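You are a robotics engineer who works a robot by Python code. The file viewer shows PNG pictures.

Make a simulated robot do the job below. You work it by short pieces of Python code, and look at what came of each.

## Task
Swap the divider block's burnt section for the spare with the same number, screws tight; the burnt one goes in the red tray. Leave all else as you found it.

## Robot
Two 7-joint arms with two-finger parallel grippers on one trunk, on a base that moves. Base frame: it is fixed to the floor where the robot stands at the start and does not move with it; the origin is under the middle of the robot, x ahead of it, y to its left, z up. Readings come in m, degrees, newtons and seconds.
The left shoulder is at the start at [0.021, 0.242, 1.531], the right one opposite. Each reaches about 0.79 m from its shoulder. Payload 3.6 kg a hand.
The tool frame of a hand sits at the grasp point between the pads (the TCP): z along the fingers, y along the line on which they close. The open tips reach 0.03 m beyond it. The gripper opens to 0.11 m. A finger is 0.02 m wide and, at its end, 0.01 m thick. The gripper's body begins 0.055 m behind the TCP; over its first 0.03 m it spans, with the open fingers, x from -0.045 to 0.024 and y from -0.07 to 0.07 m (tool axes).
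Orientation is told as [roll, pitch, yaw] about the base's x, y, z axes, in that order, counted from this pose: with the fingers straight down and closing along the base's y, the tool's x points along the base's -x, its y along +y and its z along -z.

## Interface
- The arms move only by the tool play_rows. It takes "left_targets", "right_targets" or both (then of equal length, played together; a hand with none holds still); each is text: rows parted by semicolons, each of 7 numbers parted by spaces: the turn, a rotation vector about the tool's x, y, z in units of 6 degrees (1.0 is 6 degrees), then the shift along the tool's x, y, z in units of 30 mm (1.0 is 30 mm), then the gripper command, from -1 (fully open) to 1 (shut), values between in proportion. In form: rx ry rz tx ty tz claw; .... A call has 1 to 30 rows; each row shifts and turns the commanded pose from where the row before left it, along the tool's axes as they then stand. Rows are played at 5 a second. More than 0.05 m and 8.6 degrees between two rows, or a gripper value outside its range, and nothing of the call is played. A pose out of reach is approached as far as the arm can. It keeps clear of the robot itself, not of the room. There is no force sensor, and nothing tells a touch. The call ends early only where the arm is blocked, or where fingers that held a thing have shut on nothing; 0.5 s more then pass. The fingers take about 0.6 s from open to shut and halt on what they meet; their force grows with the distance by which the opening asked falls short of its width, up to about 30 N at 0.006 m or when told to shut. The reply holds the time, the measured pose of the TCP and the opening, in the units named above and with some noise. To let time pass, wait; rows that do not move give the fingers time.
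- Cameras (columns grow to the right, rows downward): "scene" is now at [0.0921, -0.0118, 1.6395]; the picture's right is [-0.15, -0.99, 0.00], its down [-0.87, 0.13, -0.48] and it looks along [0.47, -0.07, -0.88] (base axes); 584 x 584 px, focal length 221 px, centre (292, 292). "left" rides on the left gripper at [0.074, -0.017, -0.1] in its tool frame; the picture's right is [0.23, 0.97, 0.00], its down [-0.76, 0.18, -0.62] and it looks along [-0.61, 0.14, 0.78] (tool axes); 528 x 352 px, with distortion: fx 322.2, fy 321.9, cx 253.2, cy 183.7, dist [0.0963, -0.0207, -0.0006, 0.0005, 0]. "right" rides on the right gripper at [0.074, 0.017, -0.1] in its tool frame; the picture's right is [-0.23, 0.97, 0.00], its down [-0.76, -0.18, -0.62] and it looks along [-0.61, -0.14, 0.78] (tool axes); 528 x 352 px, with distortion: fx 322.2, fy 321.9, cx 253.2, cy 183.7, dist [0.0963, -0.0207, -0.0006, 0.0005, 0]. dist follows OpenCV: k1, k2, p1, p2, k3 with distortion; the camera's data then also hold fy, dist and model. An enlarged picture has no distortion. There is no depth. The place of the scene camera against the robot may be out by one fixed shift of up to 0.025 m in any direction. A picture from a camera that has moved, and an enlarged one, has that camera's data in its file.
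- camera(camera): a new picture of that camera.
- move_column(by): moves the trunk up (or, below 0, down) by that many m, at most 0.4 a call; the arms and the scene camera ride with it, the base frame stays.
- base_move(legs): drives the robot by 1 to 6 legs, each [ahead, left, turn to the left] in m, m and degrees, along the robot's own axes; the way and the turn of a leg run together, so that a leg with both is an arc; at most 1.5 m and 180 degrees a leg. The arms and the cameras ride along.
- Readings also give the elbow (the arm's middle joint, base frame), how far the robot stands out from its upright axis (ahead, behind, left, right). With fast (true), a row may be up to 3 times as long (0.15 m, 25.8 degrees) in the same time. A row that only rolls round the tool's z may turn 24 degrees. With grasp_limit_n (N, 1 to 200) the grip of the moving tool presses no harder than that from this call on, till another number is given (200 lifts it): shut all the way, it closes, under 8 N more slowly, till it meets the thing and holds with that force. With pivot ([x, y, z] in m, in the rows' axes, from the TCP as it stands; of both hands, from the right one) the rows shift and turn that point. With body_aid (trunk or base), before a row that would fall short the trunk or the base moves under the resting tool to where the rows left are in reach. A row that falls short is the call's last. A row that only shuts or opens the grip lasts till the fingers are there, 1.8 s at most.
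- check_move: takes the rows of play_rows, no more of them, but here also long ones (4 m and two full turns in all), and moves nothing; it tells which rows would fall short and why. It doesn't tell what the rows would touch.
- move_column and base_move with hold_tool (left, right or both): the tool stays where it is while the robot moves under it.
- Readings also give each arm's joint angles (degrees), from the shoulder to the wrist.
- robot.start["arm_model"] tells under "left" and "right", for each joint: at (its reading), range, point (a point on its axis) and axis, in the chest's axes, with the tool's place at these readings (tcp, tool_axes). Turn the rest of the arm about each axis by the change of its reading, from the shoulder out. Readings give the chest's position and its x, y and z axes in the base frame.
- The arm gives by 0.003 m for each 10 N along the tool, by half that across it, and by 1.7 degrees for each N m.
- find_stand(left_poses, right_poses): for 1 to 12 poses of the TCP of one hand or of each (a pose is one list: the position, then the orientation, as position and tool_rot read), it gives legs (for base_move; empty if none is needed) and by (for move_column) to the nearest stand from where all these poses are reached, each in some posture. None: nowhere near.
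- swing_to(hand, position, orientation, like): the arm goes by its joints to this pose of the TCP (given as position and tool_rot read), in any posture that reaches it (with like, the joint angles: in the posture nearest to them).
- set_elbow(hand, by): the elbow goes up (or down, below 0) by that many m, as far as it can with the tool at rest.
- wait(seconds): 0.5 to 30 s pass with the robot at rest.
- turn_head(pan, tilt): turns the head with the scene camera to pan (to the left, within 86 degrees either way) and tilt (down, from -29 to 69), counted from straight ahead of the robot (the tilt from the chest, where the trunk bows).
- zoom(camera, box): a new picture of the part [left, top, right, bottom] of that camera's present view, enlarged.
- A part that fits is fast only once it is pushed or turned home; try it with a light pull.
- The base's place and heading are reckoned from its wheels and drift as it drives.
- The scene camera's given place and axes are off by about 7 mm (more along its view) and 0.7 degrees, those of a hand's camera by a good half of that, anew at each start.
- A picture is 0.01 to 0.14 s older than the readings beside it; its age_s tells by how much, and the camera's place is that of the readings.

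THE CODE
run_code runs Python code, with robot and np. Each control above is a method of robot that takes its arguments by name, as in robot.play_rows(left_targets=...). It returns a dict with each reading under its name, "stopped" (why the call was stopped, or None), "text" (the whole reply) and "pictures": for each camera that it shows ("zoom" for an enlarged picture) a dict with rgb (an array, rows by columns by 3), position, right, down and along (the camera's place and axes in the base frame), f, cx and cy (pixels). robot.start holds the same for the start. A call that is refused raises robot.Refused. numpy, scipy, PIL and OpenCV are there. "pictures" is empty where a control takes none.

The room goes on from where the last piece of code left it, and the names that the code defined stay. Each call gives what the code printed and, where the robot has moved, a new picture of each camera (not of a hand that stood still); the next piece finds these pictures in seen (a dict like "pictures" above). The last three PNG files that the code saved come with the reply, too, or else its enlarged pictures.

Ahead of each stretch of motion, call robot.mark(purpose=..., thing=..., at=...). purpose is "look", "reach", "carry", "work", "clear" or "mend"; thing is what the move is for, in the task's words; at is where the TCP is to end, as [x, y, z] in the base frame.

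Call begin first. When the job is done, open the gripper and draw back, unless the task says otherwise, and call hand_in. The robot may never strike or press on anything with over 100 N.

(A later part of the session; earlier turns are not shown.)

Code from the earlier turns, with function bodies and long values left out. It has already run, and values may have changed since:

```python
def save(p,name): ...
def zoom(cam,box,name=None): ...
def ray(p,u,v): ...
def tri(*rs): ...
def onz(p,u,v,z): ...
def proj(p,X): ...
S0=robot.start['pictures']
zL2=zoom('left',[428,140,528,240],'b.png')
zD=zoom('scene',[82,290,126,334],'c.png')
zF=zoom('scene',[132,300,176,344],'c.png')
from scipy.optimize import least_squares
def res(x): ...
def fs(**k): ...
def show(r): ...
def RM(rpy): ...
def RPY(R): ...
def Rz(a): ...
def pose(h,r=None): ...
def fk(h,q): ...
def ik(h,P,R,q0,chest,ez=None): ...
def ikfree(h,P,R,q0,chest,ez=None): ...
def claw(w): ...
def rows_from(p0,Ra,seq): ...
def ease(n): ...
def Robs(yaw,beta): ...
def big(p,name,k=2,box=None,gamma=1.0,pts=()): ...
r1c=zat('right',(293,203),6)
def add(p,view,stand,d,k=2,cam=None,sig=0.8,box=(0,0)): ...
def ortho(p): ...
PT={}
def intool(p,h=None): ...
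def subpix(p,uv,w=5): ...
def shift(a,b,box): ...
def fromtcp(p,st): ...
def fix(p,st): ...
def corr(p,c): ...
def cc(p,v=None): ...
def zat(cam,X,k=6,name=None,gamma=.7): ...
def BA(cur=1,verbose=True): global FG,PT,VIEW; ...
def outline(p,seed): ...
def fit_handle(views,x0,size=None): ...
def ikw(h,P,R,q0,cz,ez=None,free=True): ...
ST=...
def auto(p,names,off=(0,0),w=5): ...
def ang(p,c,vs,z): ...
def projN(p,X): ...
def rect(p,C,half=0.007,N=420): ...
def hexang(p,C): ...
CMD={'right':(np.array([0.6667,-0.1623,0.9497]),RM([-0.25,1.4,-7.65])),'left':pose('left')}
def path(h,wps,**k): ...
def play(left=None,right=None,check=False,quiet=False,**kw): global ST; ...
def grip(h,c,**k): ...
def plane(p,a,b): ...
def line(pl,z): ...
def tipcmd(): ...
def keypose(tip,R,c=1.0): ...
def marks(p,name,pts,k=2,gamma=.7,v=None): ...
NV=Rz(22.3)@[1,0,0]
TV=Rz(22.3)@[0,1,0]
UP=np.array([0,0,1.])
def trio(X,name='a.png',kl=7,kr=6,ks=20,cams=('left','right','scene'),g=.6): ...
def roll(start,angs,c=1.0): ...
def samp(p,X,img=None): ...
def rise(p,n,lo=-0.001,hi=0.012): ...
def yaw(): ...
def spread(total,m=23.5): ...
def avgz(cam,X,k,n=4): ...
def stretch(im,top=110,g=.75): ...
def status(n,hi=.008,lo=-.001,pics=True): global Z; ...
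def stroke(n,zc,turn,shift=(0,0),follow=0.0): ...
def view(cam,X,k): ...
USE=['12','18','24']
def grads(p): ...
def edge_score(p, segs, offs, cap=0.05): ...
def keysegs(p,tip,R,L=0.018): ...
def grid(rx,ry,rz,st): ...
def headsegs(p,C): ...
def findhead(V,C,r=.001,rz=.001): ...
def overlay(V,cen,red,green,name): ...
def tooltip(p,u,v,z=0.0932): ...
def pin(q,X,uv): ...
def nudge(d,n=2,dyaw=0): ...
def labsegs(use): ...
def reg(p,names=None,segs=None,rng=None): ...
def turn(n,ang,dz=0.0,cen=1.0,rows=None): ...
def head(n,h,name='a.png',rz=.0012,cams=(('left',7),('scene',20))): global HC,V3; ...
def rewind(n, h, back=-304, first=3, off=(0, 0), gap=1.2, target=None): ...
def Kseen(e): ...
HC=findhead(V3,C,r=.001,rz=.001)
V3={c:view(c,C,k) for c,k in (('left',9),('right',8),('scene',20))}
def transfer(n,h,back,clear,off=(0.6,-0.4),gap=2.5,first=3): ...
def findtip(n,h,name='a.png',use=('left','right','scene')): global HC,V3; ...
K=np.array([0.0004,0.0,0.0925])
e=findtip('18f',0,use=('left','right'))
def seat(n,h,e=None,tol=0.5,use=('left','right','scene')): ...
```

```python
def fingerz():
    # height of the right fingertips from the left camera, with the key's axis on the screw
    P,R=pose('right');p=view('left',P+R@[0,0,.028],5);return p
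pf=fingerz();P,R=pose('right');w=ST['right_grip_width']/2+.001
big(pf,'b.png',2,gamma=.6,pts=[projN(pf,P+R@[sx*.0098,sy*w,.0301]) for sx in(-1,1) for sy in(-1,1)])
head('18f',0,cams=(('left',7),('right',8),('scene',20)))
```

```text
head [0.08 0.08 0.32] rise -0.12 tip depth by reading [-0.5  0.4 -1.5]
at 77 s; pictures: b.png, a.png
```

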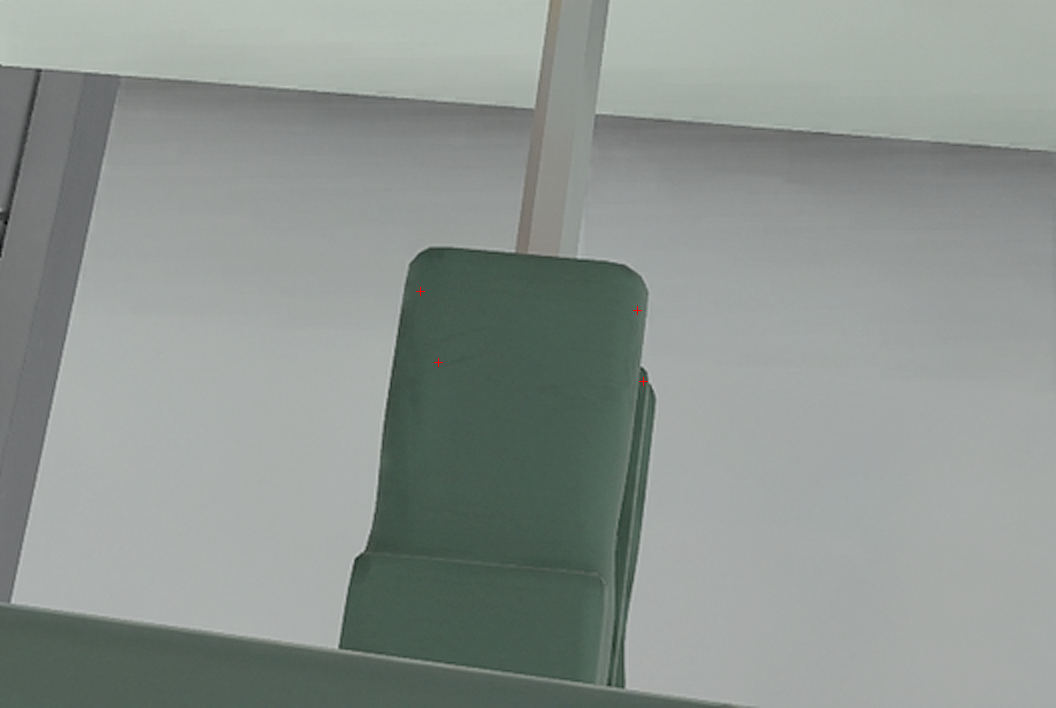

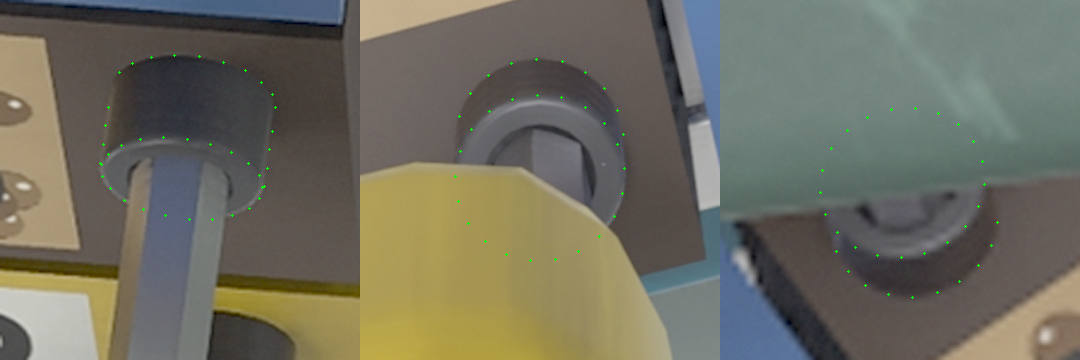

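```python
def fingerrow(box):
    z=zoom('left',box);im=z['rgb'].astype(float);m=((im[...,1]-im[...,0])>0.22*im[...,1])&(im[...,1]<110);rows=m.sum(1)
    i=int(np.argmax(rows>40));return i,z['f']
def seat(n,h,e=None,tol=0.55,use=('left','right','scene')):
    for i in range(5):
        if e is None: e=findtip(n,h,use=use)
        if np.linalg.norm(e[:2])*1000<tol and e[2]<.002: break
        if np.linalg.norm(e[:2])>.004: print('too far');return False
        t=tipcmd();R=CMD['right'][1];d=np.r_[-e[:2],0.0008-e[2] if e[2]>.0013 else 0]
        if not play(right=[keypose(t+d*u,R) for u in (1,1)],quiet=True): return False
        e=None
    else: return False
    P,R=pose('right');p=robot.camera(camera='left')['pictures']['left'];p['cam']='left';F=P+R@[0,0,.031];u,v=proj(cc(fix(p,ST)),F);box=[int(u-42),int(v-28),int(u+42),int(v+28)];i0,f=fingerrow(box)
    t=tipcmd()-np.r_[e[:2],0]*.8;Rc_=CMD['right'][1];d=max(e[2],-.001)+.0043
    play(right=[keypose(t-UP*d*u,Rc_) for u in (.25,.65,1)],quiet=True);P,R=pose('right');dep=(P+R@K-HC)[2]*1000
    i1,f=fingerrow(box);pm=(proj(cc(p),F+UP*.001)-proj(cc(p),F))[1]*f/322.;seen_=e[2]*1000+(i1-i0)/pm
    print('depth by reading',round(dep,1),'seen',round(seen_,1),'cmd',round((tipcmd()-HC)[2]*1000,1));return seen_<-1.8
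AX=np.array([0.0006,0.0007])
turn('18f',338,0.0,rows=[7,10,15]+[22]*13+[14]);head('18f',0.9,None)
rewind('18f',0.95,off=(0.7,0.6),gap=2.5);e=findtip('18f',0.95)
```

```text
every row is in reach
right [0.5037, -0.0848, 1.0184] [0.0, 0.0, -1.6] lag mm [-0.5  0.8  1.6] deg [ 0.1 -0.3  0.3] w 0.0172 q [43.2, 2.8, -63.6, 95.9, 165.0, 141.3, -167.8] elbow [0.3742, -0.3322, 1.1333]
head [-0.04  0.04  1.18] rise 0.82 tip depth by reading [ 0.3  1.7 -2.6]
every row is in reach
right [0.5055, -0.0845, 1.0236] [0.3, 0.0, 54.1] lag mm [1.  0.9 0.3] deg [ 0.3 -0.1 -0. ] w 0.0172 q [32.5, -4.6, -50.5, 96.1, 130.4, 162.6, 105.5] elbow [0.3312, -0.2898, 1.104]
head [ 0.   -0.08  1.11] tip-mouth seen [0.09 0.97 1.24] by reading [1.8 2.  2.6] cmd [0.7 0.7 2.3]
at 85 s; pictures: scene, right, a.png
```

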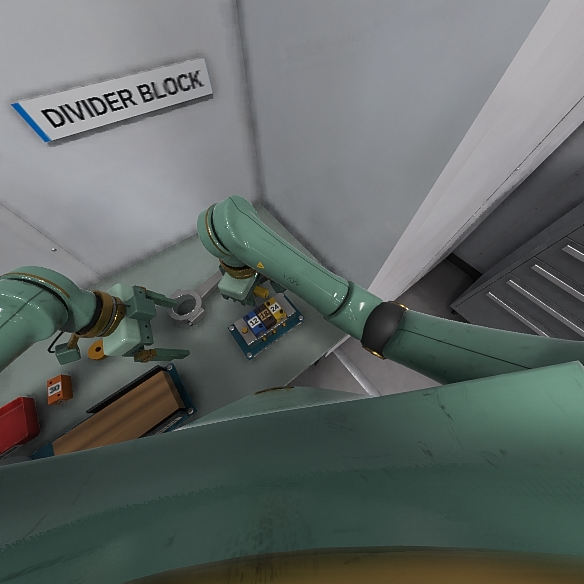

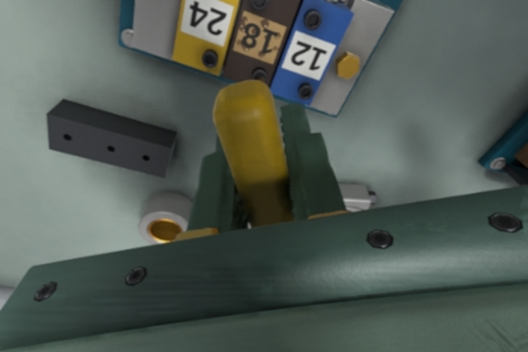

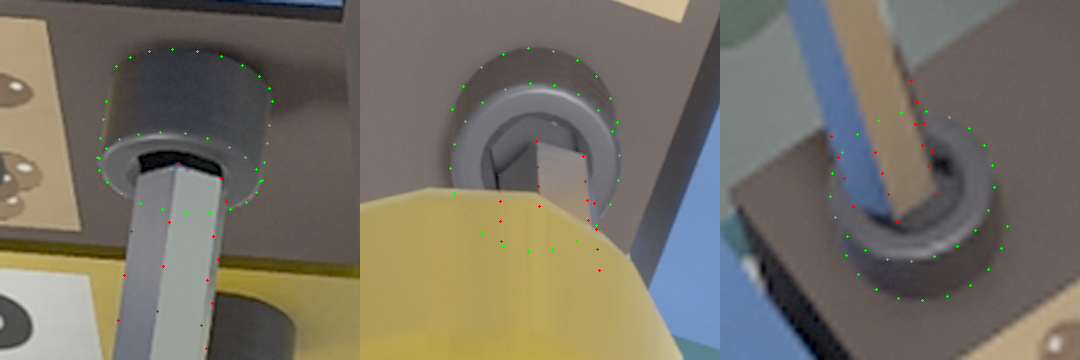

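```python
h=0.95;OFF=np.array([0.7,-0.2])
for k in range(2):
    if not seat('18f',h,e): break
    turn('18f',304,0.4);h+=0.83
    rewind('18f',h,off=OFF,gap=2.3);e=findtip('18f',h);OFF=OFF-0.4*e[:2]*1000
print(h,OFF)
```

```text
head [ 0.04 -0.04  1.19] tip-mouth seen [ 0.89 -0.23  1.36] by reading [0.4 0.4 2.9] cmd [ 0.6 -0.3  2.3]
head [ 0.04 -0.08  1.15] tip-mouth seen [0.18 0.17 1.2 ] by reading [-1.1  1.3  0.6] cmd [-0.3 -0.1  1.7]
depth by reading -3.7 seen -3.4 cmd -3.8
every row is in reach
right [0.5022, -0.0865, 1.0184] [0.1, 0.0, -1.6] lag mm [-2.  -0.9  0.8] deg [ 0.2 -0.4  0.3] w 0.0172 q [43.4, 2.9, -63.5, 96.0, 165.2, 141.4, -167.7] elbow [0.3686, -0.3324, 1.1327]
every row is in reach
right [0.5044, -0.0875, 1.022] [0.1, 0.1, 54.1] lag mm [-0.1 -1.3 -1.9] deg [ 0.1 -0.2 -0. ] w 0.0172 q [33.0, -4.0, -50.9, 96.4, 131.2, 162.5, 106.0] elbow [0.3353, -0.2926, 1.1059]
head [ 0.   -0.04  1.98] tip-mouth seen [ 1.16 -1.49  1.17] by reading [ 0.9 -1.3  0.2] cmd [ 0.7 -0.2  2.1]
head [ 0.   -0.08  1.98] tip-mouth seen [ 0.46 -0.28  1.57] by reading [1.  0.5 2.4] cmd [-0.5  1.4  2.1]
depth by reading -2.5 seen -4.2 cmd -3.8
every row is in reach
right [0.5044, -0.0856, 1.0183] [0.3, 0.2, -1.4] lag mm [ 0.2  0.  -0.2] deg [ 0.4 -0.2  0.5] w 0.0172 q [43.2, 2.9, -63.1, 95.9, 165.2, 141.5, -168.5] elbow [0.371, -0.3311, 1.1342]
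every row is in reach
right [0.5041, -0.0863, 1.0242] [0.2, 0.0, 54.4] lag mm [ 0.  -0.7 -0.6] deg [ 0.2 -0.2  0.3] w 0.0172 q [33.2, -4.1, -51.1, 96.5, 131.2, 162.8, 106.0] elbow [0.335, -0.2936, 1.1052]
head [ 0.04 -0.04  2.85] tip-mouth seen [ 0.78 -0.32  1.75] by reading [0.5 0.1 1.5] cmd [0.2 0.4 2.1]
2.61 [-0.0758  0.5231]
at 105 s; pictures: scene, a.png
```

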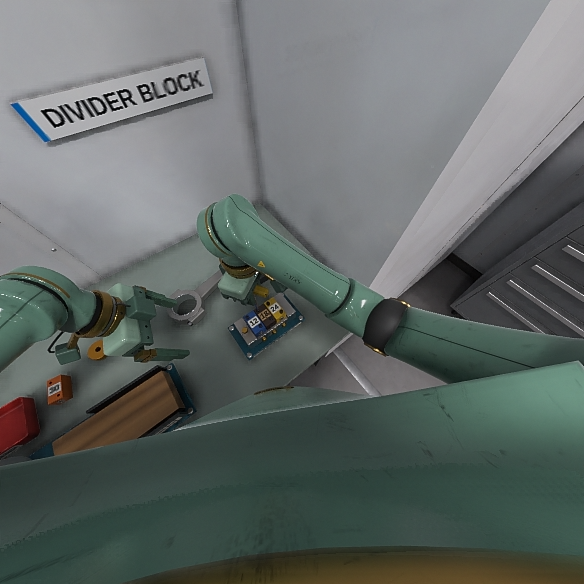

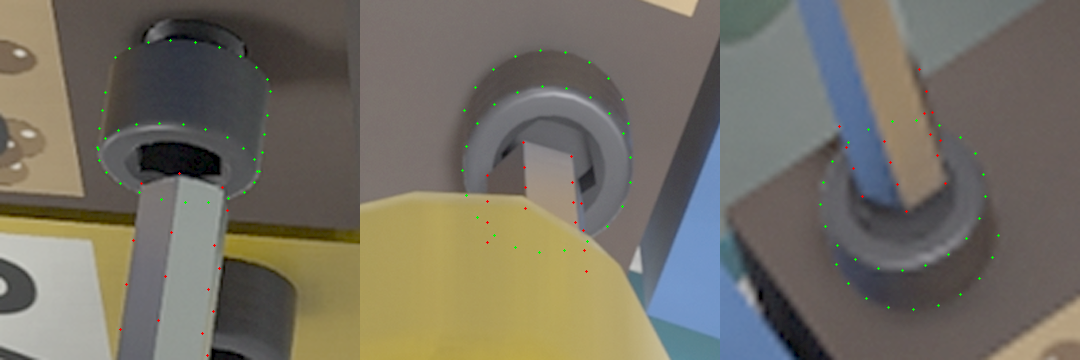

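```python
if seat('18f',h,e):
    turn('18f',304,0.4);h+=0.83
    rewind('18f',h,off=OFF,gap=2.0);e=findtip('18f',h)
    if seat('18f',h,e):
        turn('18f',306,0.4);h+=0.83;head('18f',h,'b.png',cams=(('left',7),('right',8),('scene',20)))
```

```text
head [ 0.   -0.04  2.85] tip-mouth seen [0.35 0.44 0.9 ] by reading [0.1 0.3 0.9] cmd [-0.5  0.8  1.1]
head [ 0.04 -0.12  2.81] tip-mouth seen [ 0.04 -0.47  0.34] by reading [-0.5 -0.  -0.7] cmd [-0.9  0.4  1.1]
depth by reading -2.6 seen -3.7 cmd -3.5
every row is in reach
right [0.5031, -0.0869, 1.0199] [0.4, 0.2, -1.3] lag mm [-1.1 -1.3  0.3] deg [ 0.5 -0.2  0.6] w 0.0172 q [43.3, 3.0, -63.2, 96.3, 165.2, 141.6, -168.4] elbow [0.3718, -0.3311, 1.1331]
every row is in reach
right [0.5027, -0.0877, 1.0249] [0.4, 0.1, 54.5] lag mm [-1.1 -2.2 -0.4] deg [0.3 0.  0.4] w 0.0174 q [33.3, -3.8, -51.3, 96.7, 131.7, 162.9, 106.1] elbow [0.3349, -0.2936, 1.1053]
head [ 0.08 -0.04  3.64] tip-mouth seen [-1.01 -0.31  1.21] by reading [-1.3 -1.3  1.4] cmd [-0.2  0.6  1.8]
head [ 0.12 -0.04  3.64] tip-mouth seen [-0.45 -0.26  1.11] by reading [-1.6 -1.   0.9] cmd [0.8 0.9 1.8]
depth by reading -3.8 seen -3.6 cmd -3.6
every row is in reach
right [0.505, -0.0865, 1.0195] [-0.1, 0.0, 0.7] lag mm [ 0.8 -0.9 -0.8] deg [ 0.  -0.3  0.6] w 0.0174 q [43.7, 2.9, -63.7, 96.1, 165.1, 141.9, -170.2] elbow [0.3734, -0.3352, 1.1377]
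head [-0.2   0.32  4.35] rise 3.79 tip depth by reading [ 1.8 -0.5 -4.7]
at 120 s; pictures: scene, right, a.png, b.png
```

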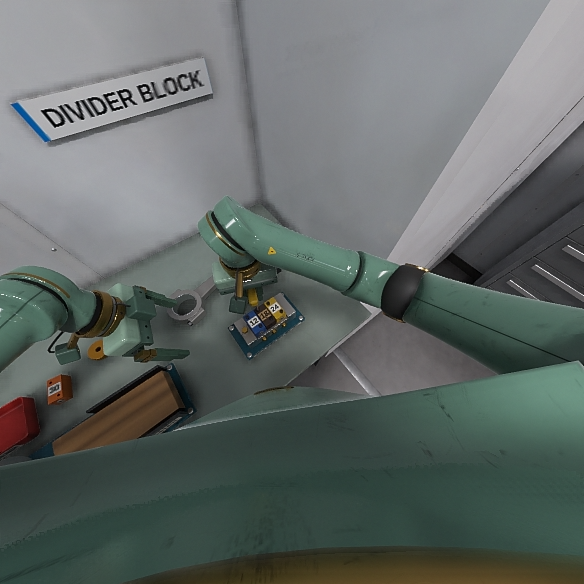

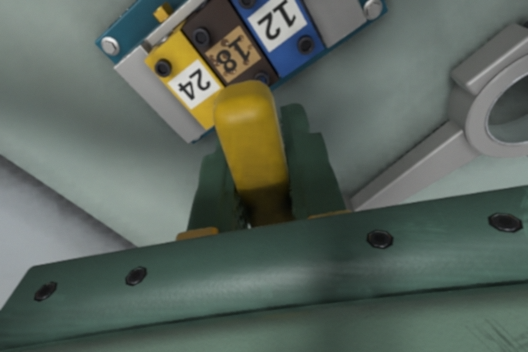

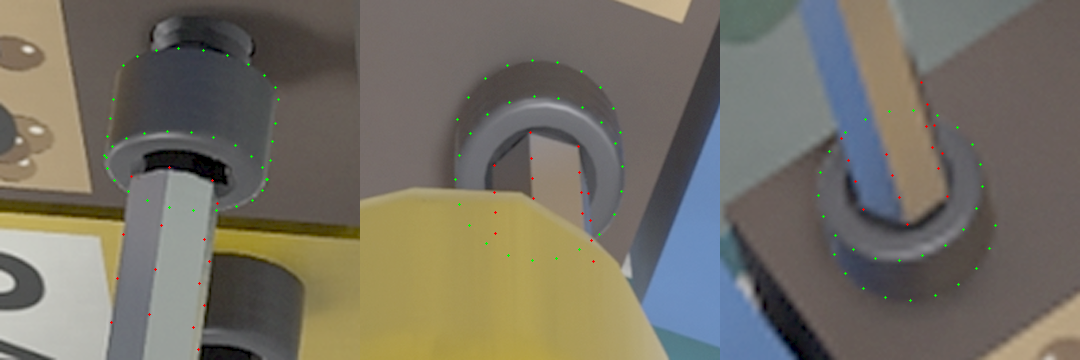

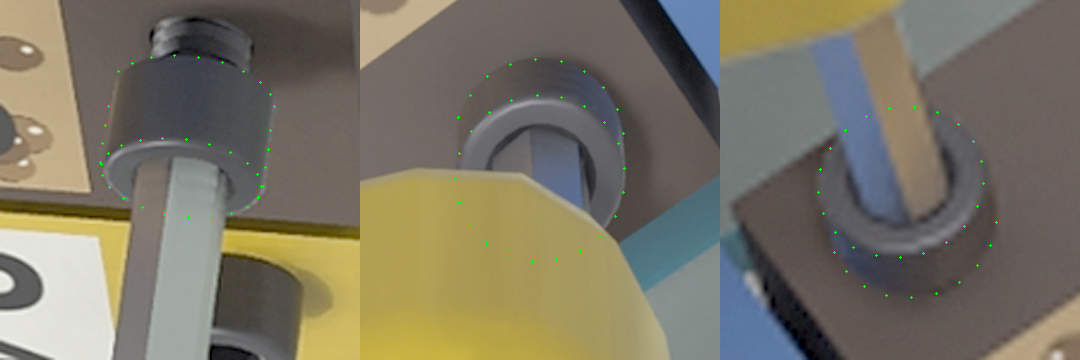

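```python
def ikw(h,P,R,q0,dz=0,ez=None,free=True):
    Rb=np.array(ST['chest axes']).T;ch=np.array(ST['chest position'])+[-dz*.07,0,dz]
    q,e,el=(ikfree if free else ik)(h,Rb.T@(np.array(P)-ch)+ch,Rb.T@R,np.array(q0,float),ch,ez);return q,e,(Rb@(el-ch)+ch).round(3)
p=robot.camera(camera='scene')['pictures']['scene'];p['cam']='scene';q=cc(p)
for nme,u,v,z in (('corner',367,319,.85),('edge',290,384,.85),('wallfoot',333,350,0)):
    X=onz(q,u,v,z);print(nme,X,X@NV,X@TV)
print('wall corner',line([plane(q,(2*400,2*243),(2*552,0)),plane(cc(dict(S0['scene'],cam='scene')),(2*425,2*190),(2*535,0))],1.0))
print(ST['chest position'])
for dz in (0,-0.08):
    for P,R in (([0.39,-0.36,0.99+dz],RM([0,0,-50])),([0.43,-0.32,0.96],RM([0,0,-50]))):
        for ez in (0.8,1.3): print('R',dz,P,*ikw('right',P,R,[20,5,-20,110,120,150,-150.],dz,ez))
    for nme,P,y in (('near',[.472,-.114,.955],-45),('nearup',[.472,-.114,1.005],-45),('h2',[.652,-.131,.918],-50),('h1',[.6405,-.103,.918],-50),('sec',[.4875,-.10,.935],-67.7),('green',[.52,.611,.894],-78),('tray',[.38,.53,.9],-67)):
        for ez in (0.8,1.15): print('L',dz,nme,*ikw('left',P,RM([0,0,y]),[40,40,-30,70,70,-110,0.],dz,ez))
```

```text
corner [ 0.4286 -0.3842  0.85  ] 0.25077525470283146 -0.518076771244703
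edge [ 0.318  -0.1228  0.85  ] 0.24756929630380758 -0.23428416488245252
wallfoot [ 0.5299 -0.4702  0.    ] 0.3118232118766006 -0.6361074139430002
wall corner [ 0.4886 -0.4006  1.    ]
[0.1623, -0.0769, 1.3593]
R 0 [0.39, -0.36, 0.99] [  -5.   23.   -9.  132.  129.  164. -186.] 0.0 [ 0.133 -0.433  1.067]
R 0 [0.39, -0.36, 0.99] [  -0.   39.  -21.  132.  164.  139. -148.] 0.0 [ 0.153 -0.51   1.11 ]
R 0 [0.43, -0.32, 0.96] [  -2.    1.   -6.  121.  110.  160. -200.] 0.0 [ 0.16  -0.32   1.046]
R 0 [0.43, -0.32, 0.96] [  10.   34.  -33.  121.  164.  134. -141.] 0.0 [ 0.198 -0.484  1.096]
L 0 near [  18.   -4.  -45.   98.   67. -146.   67.] 0.1 [0.305 0.11  1.065]
L 0 near [  46.   12.  -79.   98.   85. -117.   80.] 0.0 [0.432 0.172 1.139]
L 0 nearup [  27.    0.  -52.  104.   97. -164.   95.] 0.0 [0.353 0.125 1.084]
L 0 nearup [  46.   11.  -72.  104.   95. -132.   90.] 0.0 [0.433 0.168 1.141]
L 0 h2 [  49.  -15.  -36.   37.   47. -100.   20.] 0.1 [0.428 0.042 1.171]
L 0 h2 [ 52. -11. -50.  37.  60. -97.  24.] 0.0 [0.44  0.054 1.178]
L 0 h1 [  42.   -9.  -35.   52.   50. -109.   24.] 0.1 [0.413 0.073 1.138]
L 0 h1 [  47.   -3.  -53.   52.   65. -104.   30.] 0.0 [0.435 0.096 1.153]
L 0 sec [  20.    1.  -47.   95.   65. -136.   39.] 0.0 [0.322 0.131 1.069]
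L 0 sec [  46.   14.  -79.   95.   82. -111.   51.] 0.0 [0.431 0.183 1.139]
L 0 green [  38.   54.  -26.   11.   90.  -76. -106.] 8.4 [0.367 0.392 1.217]
L 0 green [  38.   54.  -27.   11.   91.  -76. -106.] 8.4 [0.368 0.391 1.217]
L 0 tray [  89.   94. -147.   83.  111.  -36.  -69.] 0.0 [0.236 0.472 1.334]
L 0 tray [  69.   93. -129.   83.  113.  -34.  -70.] 0.0 [0.243 0.472 1.338]
R -0.08 [0.39, -0.36, 0.91] [  -7.   23.   -9.  133.  129.  164. -186.] 0.0 [ 0.133 -0.432  0.988]
R -0.08 [0.39, -0.36, 0.91] [  -1.   40.  -21.  133.  164.  139. -147.] 0.0 [ 0.153 -0.511  1.031]
R -0.08 [0.43, -0.32, 0.96] [  17.   36.  -31.  132.  150.  164. -157.] 0.0 [ 0.235 -0.499  1.033]
R -0.08 [0.43, -0.32, 0.96] [  21.   40.  -36.  132.  164.  153. -143.] 0.0 [ 0.242 -0.516  1.048]
L -0.08 near [  37.    5.  -59.  108.  111. -164.  108.] 0.0 [0.403 0.143 1.03 ]
L -0.08 near [  65.   13.  -88.  108.  102. -115.   93.] 0.0 [0.493 0.174 1.138]
L -0.08 nearup [  49.    7.  -64.  111.  127. -164.  120.] 0.0 [0.452 0.149 1.075]
L -0.08 nearup [  65.   12.  -79.  111.  113. -130.  102.] 0.0 [0.495 0.169 1.14 ]
L -0.08 h2 [  47.  -12.  -35.   58.   61. -126.   37.] 0.2 [0.434 0.057 1.082]
L -0.08 h2 [  63.    0.  -73.   58.   91. -106.   43.] 0.0 [0.486 0.105 1.136]
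L -0.08 h1 [  40.  -10.  -29.   68.   61. -135.   38.] 0.1 [0.413 0.068 1.056]
L -0.08 h1 [  64.    8.  -77.   68.   94. -106.   47.] 0.0 [0.492 0.144 1.136]
L -0.08 sec [  31.    4.  -53.  106.  102. -164.   75.] 0.0 [0.377 0.143 1.012]
L -0.08 sec [  65.   16.  -90.  106.   98. -110.   64.] 0.0 [0.492 0.189 1.137]
L -0.08 green [  29.   43.   49.   44.   41. -114.  -95.] 0.1 [0.353 0.375 1.097]
L -0.08 green [ 14.  63.  -0.  44.  91. -96. -83.] 0.0 [0.302 0.431 1.147]
L -0.08 tray [ 114.  119. -134.   96.   98.  -79.  -55.] 0.3 [0.128 0.454 1.21 ]
L -0.08 tray [  78.  108. -119.   96.  106.  -56.  -60.] 0.0 [0.172 0.472 1.283]
at 120 s; pictures: none, as the robot has not moved
```

```python
P,R=CMD['right'];PARK=np.array([0.39,-0.305,0.968])
sr=[(P+UP*.004,R@Rz(2),1.),(P+UP*.012,R@Rz(3),1.)]
sr+=path('right',[(P+UP*.028+[-.005,-.01,0],RM([0,0,-8]),None),([0.425,-0.235,1.025],RM([0,0,-45]),None),(PARK,RM([0,0,-65]),None)],start=sr[-1][:2],step=0.035,blend=.012)
Gf=np.r_[PT['18f'][:2],0.954]
sl=[CMD['left']+(-1.,)]*3+path('left',[(Gf+[-.005,.02,.05],RM([0,0,-43]),claw(.04)),(Gf+UP*.016,RM([0,0,-40]),claw(.026))],n=len(sr)-1)
robot.mark(purpose='reach',thing='far screw of the burnt section',at=Gf.tolist())
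if play(left=sl,right=sr,check=True):
    play(left=sl,right=sr)
    la=zat('left',PT['18f'],2.2,'a.png',.6);sa=zat('scene',(PT['18f']+PT['18n'])/2,10,'b.png',.6)
```

```text
every row is in reach
left [0.5012, -0.0862, 0.9699] [0.0, 0.0, -40.1] lag mm [-1.8  0.3 -0.1] deg [ 0.   0.  -0.1] w 0.0259 q [36.9, 11.9, -62.4, 99.3, 84.9, -131.3, 80.4] elbow [0.4, 0.1791, 1.1126]
right [0.3923, -0.3087, 0.9666] [0.1, -0.2, -64.6] lag mm [ 2.3 -3.7 -1.4] deg [-0.1 -0.2  0.4] w 0.0174 q [0.5, 30.0, -28.5, 129.4, 151.2, 142.4, -134.7] elbow [0.1578, -0.4635, 1.0828]
at 123 s; pictures: scene, right, left, a.png, b.png
```

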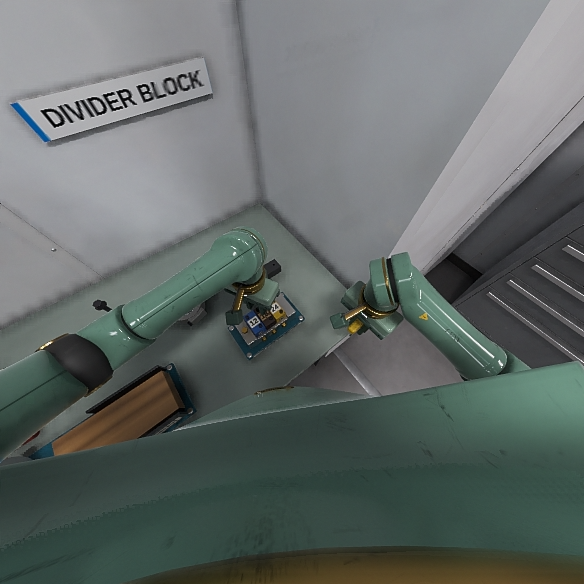

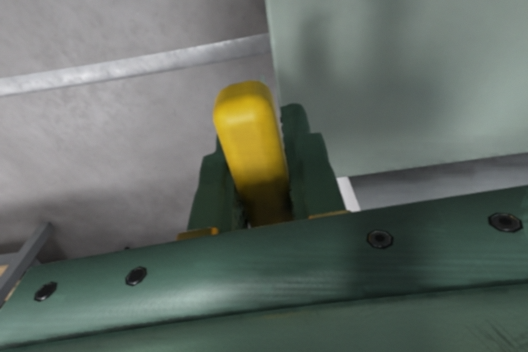

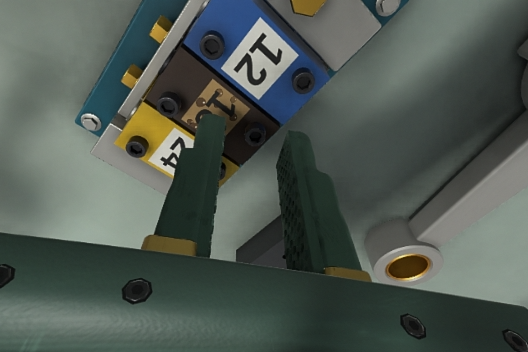

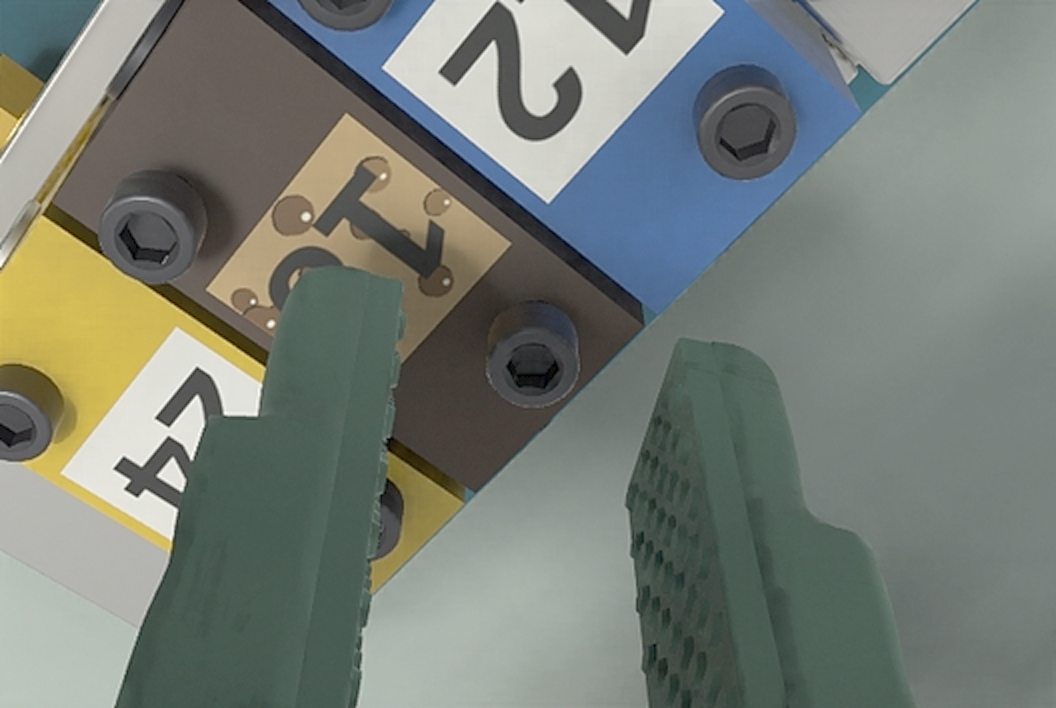

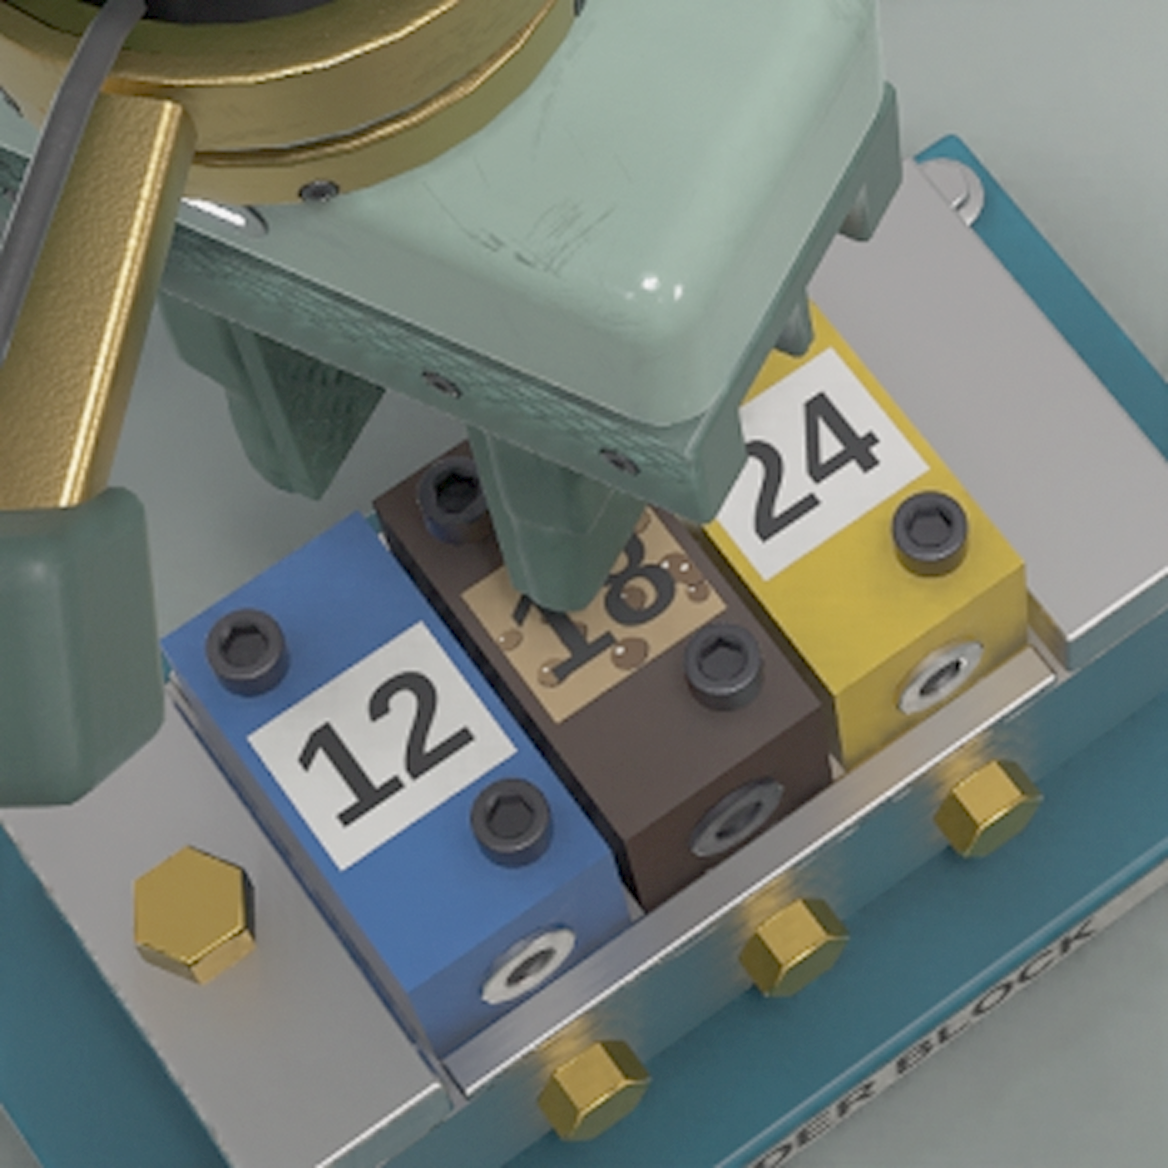

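```python
def locate(h,S=None,k=1.9,r=.003,name=None):
    # true TCP from known edges seen by that hand's camera
    S=labsegs(USE) if S is None else S;C=S.mean((0,1));p=cc(zat(h,C,k));P,R=pose(h)
    a=C-p['position'];a/=np.linalg.norm(a);b=np.cross(a,[1,0,0]);b/=np.linalg.norm(b);B=np.array([b,np.cross(a,b),a]);d=np.zeros(3)
    for o in (grid(r,r,.0003,.00015)*[1,1,6],grid(.0002,.0002,.0004,.00004)*[1,1,4]):
        sc=edge_score(p,S,(o+d)@B);d=d+o[np.argmax(sc)]
    d=d@B;p['position']=p['position']-d;p['reg']=1;ti=intool(p);Rt=ortho(p)@ortho(ti).T;Pt=p['position']-Rt@ti['position']
    print('true TCP',Pt,'minus reading',((Pt-P)*1000).round(1),'minus cmd',((Pt-CMD[h][0])*1000).round(1))
    if name: big(p,name,2,gamma=.6,pts=projN(p,S[:,0]))
    return Pt,Rt,d
Pt,Rt,d=locate('left')
Gc=CMD['left'][0]+(Gf-Pt)
play(left=path('left',[(Gc,None,claw(.022))],n=3))
Pt,Rt,d=locate('left');print('head top in tool',Rt.T@(PT['18f']+UP*.0042-Pt)*1000)
Z=trio(PT['18f'],kl=3,ks=14,cams=('left','scene'))
```

```text
true TCP [ 0.5008 -0.0872  0.9689] minus reading [-0.4 -1.  -1. ] minus cmd [-2.2 -0.7 -1.1]
left [0.5032, -0.0866, 0.9557] [0.0, 0.0, -40.1] lag mm [-2.  -0.8  0.6] deg [ 0.   0.  -0.1] w 0.023 q [35.8, 11.6, -62.2, 97.1, 81.3, -128.0, 76.6] elbow [0.3923, 0.1771, 1.1087]
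true TCP [ 0.5032 -0.0864  0.9553] minus reading [ 0.   0.2 -0.4] minus cmd [-2.  -0.6  0.2]
head top in tool [ 0.0962 -0.2097 23.7578]
at 124 s; pictures: scene, left, a.png
```

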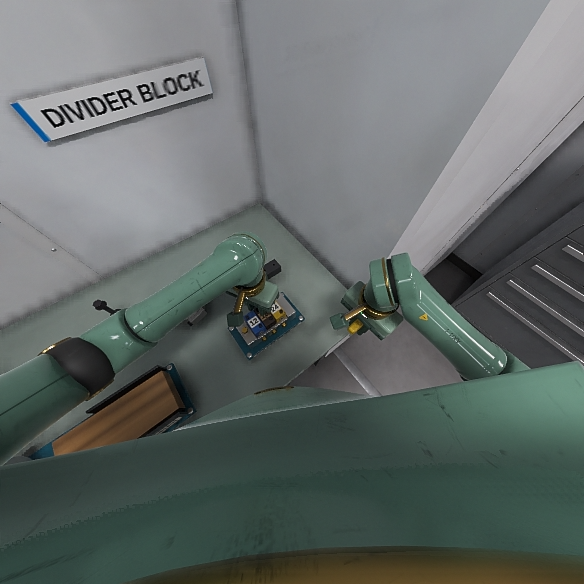

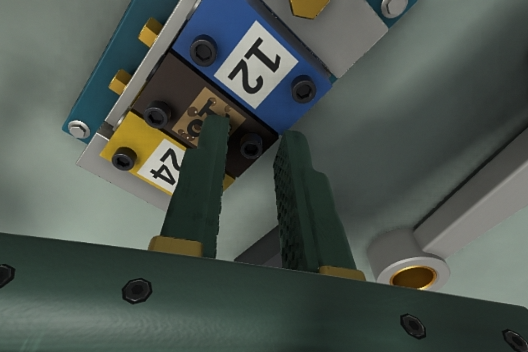

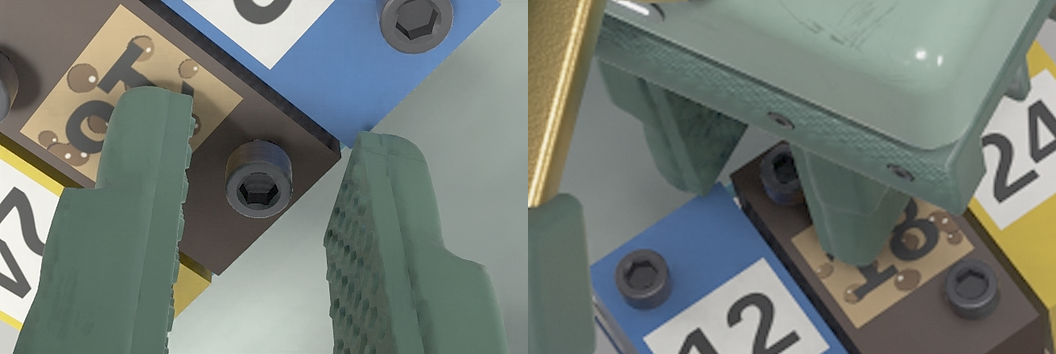

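```python
P,R=CMD['left'];P=P-UP*.0015
play(left=[(P,R,claw(.016)),(P,R,1.)])
Pt0,Rt,d=locate('left');GF0=Pt0.copy();print('head top in tool',Rt.T@(PT['18f']+UP*.0042-Pt0)*1000)
robot.mark(purpose='carry',thing='far screw of the burnt section',at=(PT['h2']+UP*.04).tolist())
play(left=[(P+UP*z,R,1.) for z in (.002,.005)])
Pt,Rt,d=locate('left')
Z=trio(PT['18f']+UP*.003,kl=4,ks=14,cams=('left','scene'))
```

```text
left [0.5036, -0.0864, 0.9556] [-0.1, 0.0, -40.1] lag mm [-1.6 -0.6  2. ] deg [-0.1  0.1 -0.1] w 0.0088 q [35.7, 11.7, -62.1, 97.0, 81.2, -127.8, 76.4] elbow [0.3923, 0.1771, 1.1087]
true TCP [ 0.5037 -0.0866  0.9551] minus reading [ 0.1 -0.2 -0.5] minus cmd [-1.5 -0.8  1.5]
head top in tool [ 0.6056 -0.3333 23.5588]
left [0.5032, -0.0868, 0.9609] [0.0, 0.1, -40.0] lag mm [-2.  -1.   2.3] deg [0.1 0.1 0. ] w 0.0088 q [36.3, 11.7, -62.2, 97.8, 82.5, -129.0, 77.8] elbow [0.3945, 0.1819, 1.1115]
true TCP [ 0.504  -0.0867  0.9601] minus reading [ 0.8  0.1 -0.8] minus cmd [-1.2 -0.9  1.4]
at 125 s; pictures: scene, left, a.png
```

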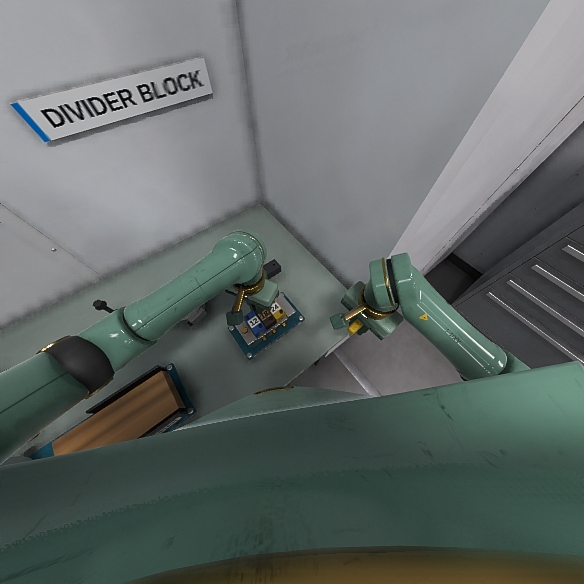

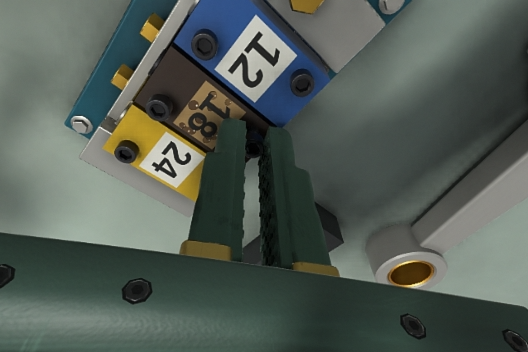

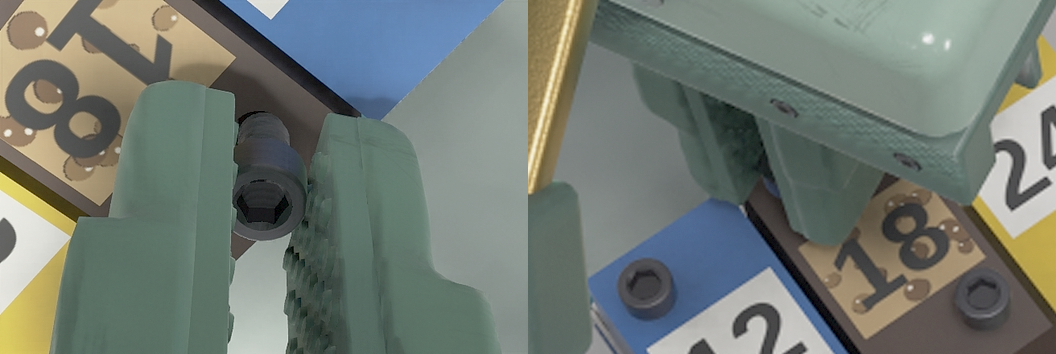

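```python
P,R=CMD['left']
play(left=path('left',[(P+[-.0005,0,.046],None,None)],n=6))
Pt,Rt,d=locate('left')
lb=view('left',Pt+Rt@[0,0,.05],3.5);sb=view('scene',Pt+Rt@[0,0,.055],14);big(lb,'a.png',2,gamma=.55);big(sb,'b.png',2,box=(120,120,470,470),gamma=.55)
```

```text
left [0.5049, -0.0863, 1.0059] [0.0, 0.1, -40.0] lag mm [ 0.2 -0.5  1.3] deg [0.1 0.1 0. ] w 0.0084 q [41.5, 12.5, -62.7, 102.8, 94.8, -138.0, 88.5] elbow [0.418, 0.1839, 1.1297]
true TCP [ 0.5042 -0.0873  1.0053] minus reading [-0.7 -1.  -0.6] minus cmd [-0.5 -1.5  0.7]
at 127 s; pictures: scene, left, a.png, b.png
```

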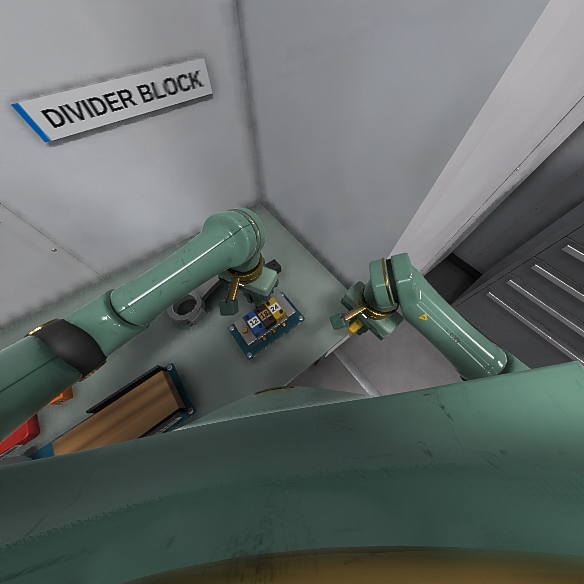

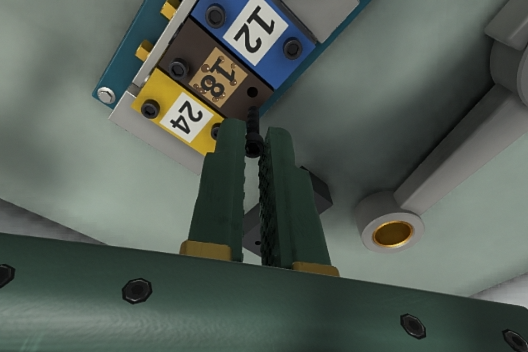

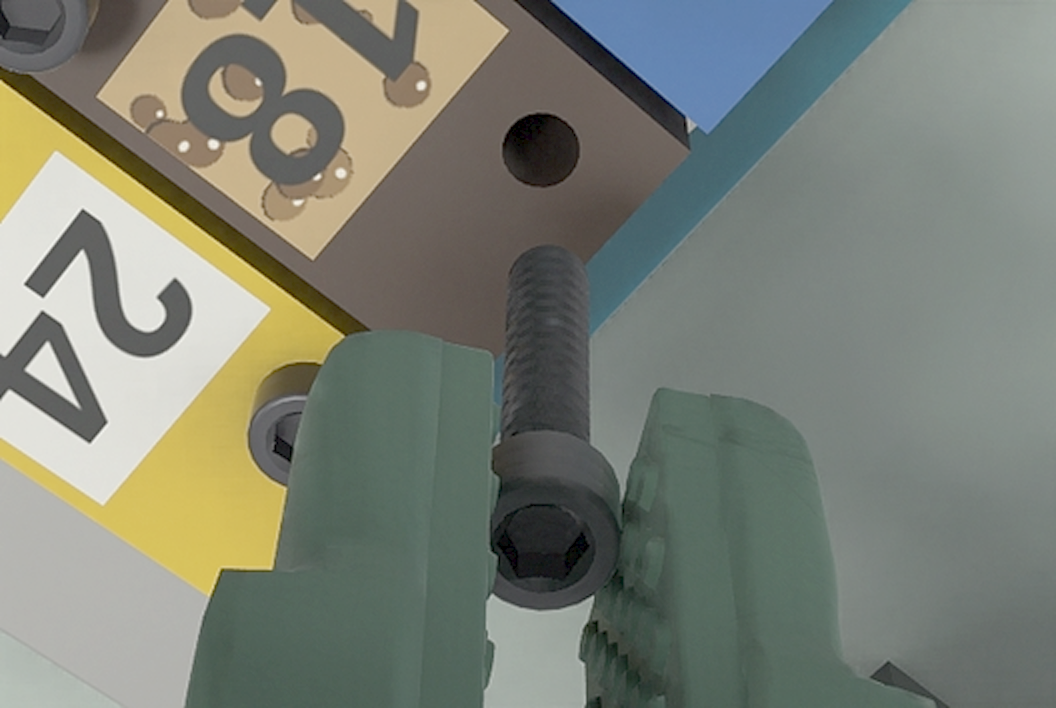

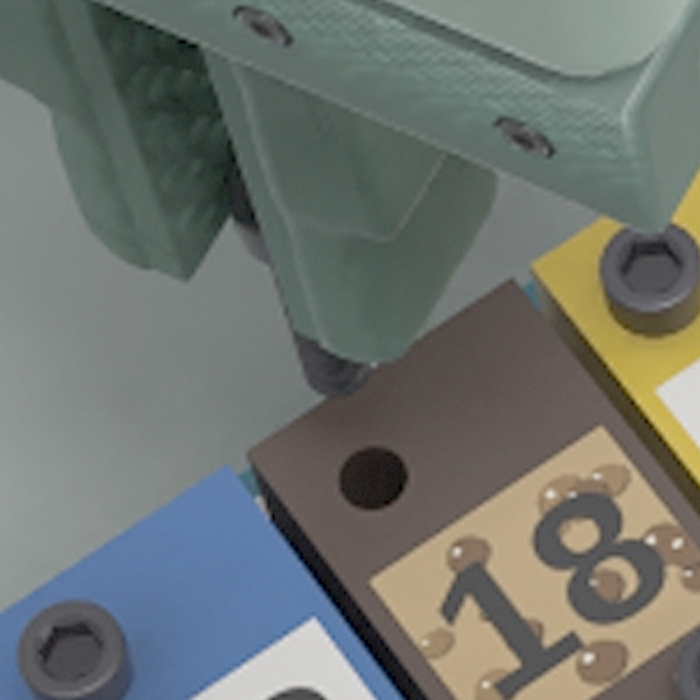

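```python
HF=np.r_[PT['18f'][:2],0.9215];print(projN(lb,HF)*2,(projN(sb,HF)-120)*2)
ql=pin(lb,HF,(541,150));qs=pin(sb,HF,(374+240,478+240))
t,er=tri(ray(ql,547/2,281/2),ray(qs,335/2+120,365/2+120));print(t,er,Rt.T@(t-Pt)*1000)
def tl(p,u,v,z):
    q=intool(p);q['cx']-=p['reg'][0][0]*p['f']/(322.2*4) if 'reg' in p else 0;q['cy']-=p['reg'][0][1]*p['f']/(322.2*4) if 'reg' in p else 0
    o,d=ray(q,u/2,v/2);return (o+d*(z-o[2])/d[2])*1000
print('head',tl(lb,547,548,.0236))
for L in (30,34,35,36,38,40): print(L,tl(lb,547,281,.0296+L*1e-3-.0005))
print('hole dia',np.linalg.norm(onz(ql,503/2,150/2,.9215)-onz(ql,580/2,150/2,.9215)),'holder hole',np.linalg.norm(onz(cc(r1c),493/2,508/2,.8795)-onz(cc(r1c),545/2,508/2,.8795)))
```

```text
[540.8945 149.6866] [373.3907 479.2527]
[ 0.5035 -0.0862  0.9456] [9.362265922236529e-05, 9.36226592222834e-05] [ 1.1277  0.4134 59.6967]
head [ 0.6644  0.2356 23.6   ]
30 [ 1.5369  0.1846 59.1   ]
34 [-0.3519  0.6324 63.1   ]
35 [-0.8241  0.7444 64.1   ]
36 [-1.2963  0.8564 65.1   ]
38 [-2.2407  1.0803 67.1   ]
40 [-3.1851  1.3042 69.1   ]
hole dia 0.006409403356837995 holder hole 0.006562113421950985
at 127 s; pictures: none, as the robot has not moved
```

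```python
def fitbox(obs,x0,L=None):
    def res(x):
        out=[]
        for p,d in obs:
            for (sx,sy,sz),uv in d.items(): out+=list(projN(p,np.array([x[0],x[1],.8495])+Rz(x[2])@[sx*x[3]/2,sy*x[4]/2,sz*x[5]])-uv)
        return out
    s=least_squares(res,x0,x_scale=[.001,.001,1,.001,.001,.001]);print(s.x,np.abs(s.fun).max());return s.x
zD['cam']=zF['cam']='scene';zL2['cam']='left';fix(zL2,robot.start)
GB=fitbox([(cc(zD,'s0'),{(1,1,1):(187,197),(1,-1,1):(303,163),(-1,-1,1):(299,343),(-1,1,1):(178,379),(1,-1,0):(376,206),(-1,-1,0):(373,381),(-1,1,0):(257,417)})],[.52,.61,12,.058,.03,.028])
OB=fitbox([(cc(zF,'s0'),{(1,1,1):(204,219),(1,-1,1):(320,179),(-1,-1,1):(352,364),(-1,1,1):(232,406),(1,-1,0):(372,217),(-1,-1,0):(405,397),(-1,1,0):(291,440)})],[.45,.41,16,.058,.03,.028])
OB=fitbox([(cc(zL2,'l0'),{(1,-1,1):(408,295),(1,1,1):(496,293),(-1,-1,1):(482,166),(1,-1,0):(364,242),(-1,-1,0):(431,113),(-1,1,0):(521,110)})],[.45,.41,16,.058,.03,.028])
```

```text
[ 0.5269  0.6115 11.7061  0.0576  0.0299  0.0282] 0.4548802445574438
[ 0.4514  0.4171 15.2015  0.0577  0.03    0.0279] 1.488488572429958
[ 0.452   0.4189 15.6709  0.0583  0.0298  0.0278] 0.8624824203386652
at 127 s; pictures: none, as the robot has not moved
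```

```python
KS=np.array([0.0006,0.0004,0.0616])
def ring(C,r,n=10): return [[C+[r*np.cos(a),r*np.sin(a),0],C+[r*np.cos(a+2*np.pi/n),r*np.sin(a+2*np.pi/n),0]] for a in np.arange(n)*2*np.pi/n]
def poly(c,m,closed=True):
    S=[]
    for i in range(len(c)-(0 if closed else 1)):
        a,b=c[i],c[(i+1)%len(c)];k=max(1,int(round(np.linalg.norm(b-a)/m)))
        S+=[[a+(b-a)*u/k,a+(b-a)*(u+1)/k] for u in range(k)]
    return S
HSEG=np.array(poly([PT[k] for k in ('HtNL','HtFL','HtFR','HtNR')],.009)+poly([PT[k] for k in ('HbFL','HbNL','HbNR')],.009,False)+ring(PT['h1'],.0034)+ring(PT['h2'],.0034)+ring(PT['h3'],.0034))
LOFF=np.array([0.001,0.001,-0.001])
Rh=RM([0,0,-45]);T=PT['h2']+UP*.003-Rh@KS+LOFF;P,R=CMD['left']
sl=path('left',[(P+[.04,-.012,0],None,None),(T+[-.01,0,.025],Rh,None),(T,Rh,None)],step=.03,blend=.015)
def holecheck(H,S,name='a.png',kk=1.9):
    global Pt,Rt,V3
    Pt,Rt,d=locate('left',S,kk);t=Pt+Rt@KS
    pl=cc(zat('left',H,6));pl['position']=pl['position']-d
    w=reg(zat('scene',S.mean((0,1)),8),segs=S);ps=cc(zat('scene',H,20));ps['cx']+=w['reg'][0][0]*ps['f']/w['f'];ps['cy']+=w['reg'][0][1]*ps['f']/w['f']
    V3={'left':pl,'scene':ps}
    overlay(V3,H,lambda p:np.array(ring(t+UP*.0005,.003,12))[:,0],lambda p:np.array(ring(H,.0033,12))[:,0],name)
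    print('tip-hole',((t-H)*1000).round(2));return t-H
if play(left=sl,check=True):
    play(left=sl);e=holecheck(PT['h2'],HSEG,kk=1.5)
```

```text
every row is in reach
left [0.6537, -0.1306, 0.9446] [-0.1, 0.2, -45.1] lag mm [0.7 0.2 1.5] deg [ 0.1  0.2 -0.1] w 0.0084 q [54.4, -7.9, -56.7, 42.8, 69.9, -101.8, 34.6] elbow [0.4484, 0.069, 1.1852]
true TCP [ 0.6544 -0.1318  0.9426] minus reading [ 0.7 -1.2 -2. ] minus cmd [ 1.4 -1.  -0.4]
tip-hole [2.21 0.11 1.57]
at 129 s; pictures: scene, left, a.png
```

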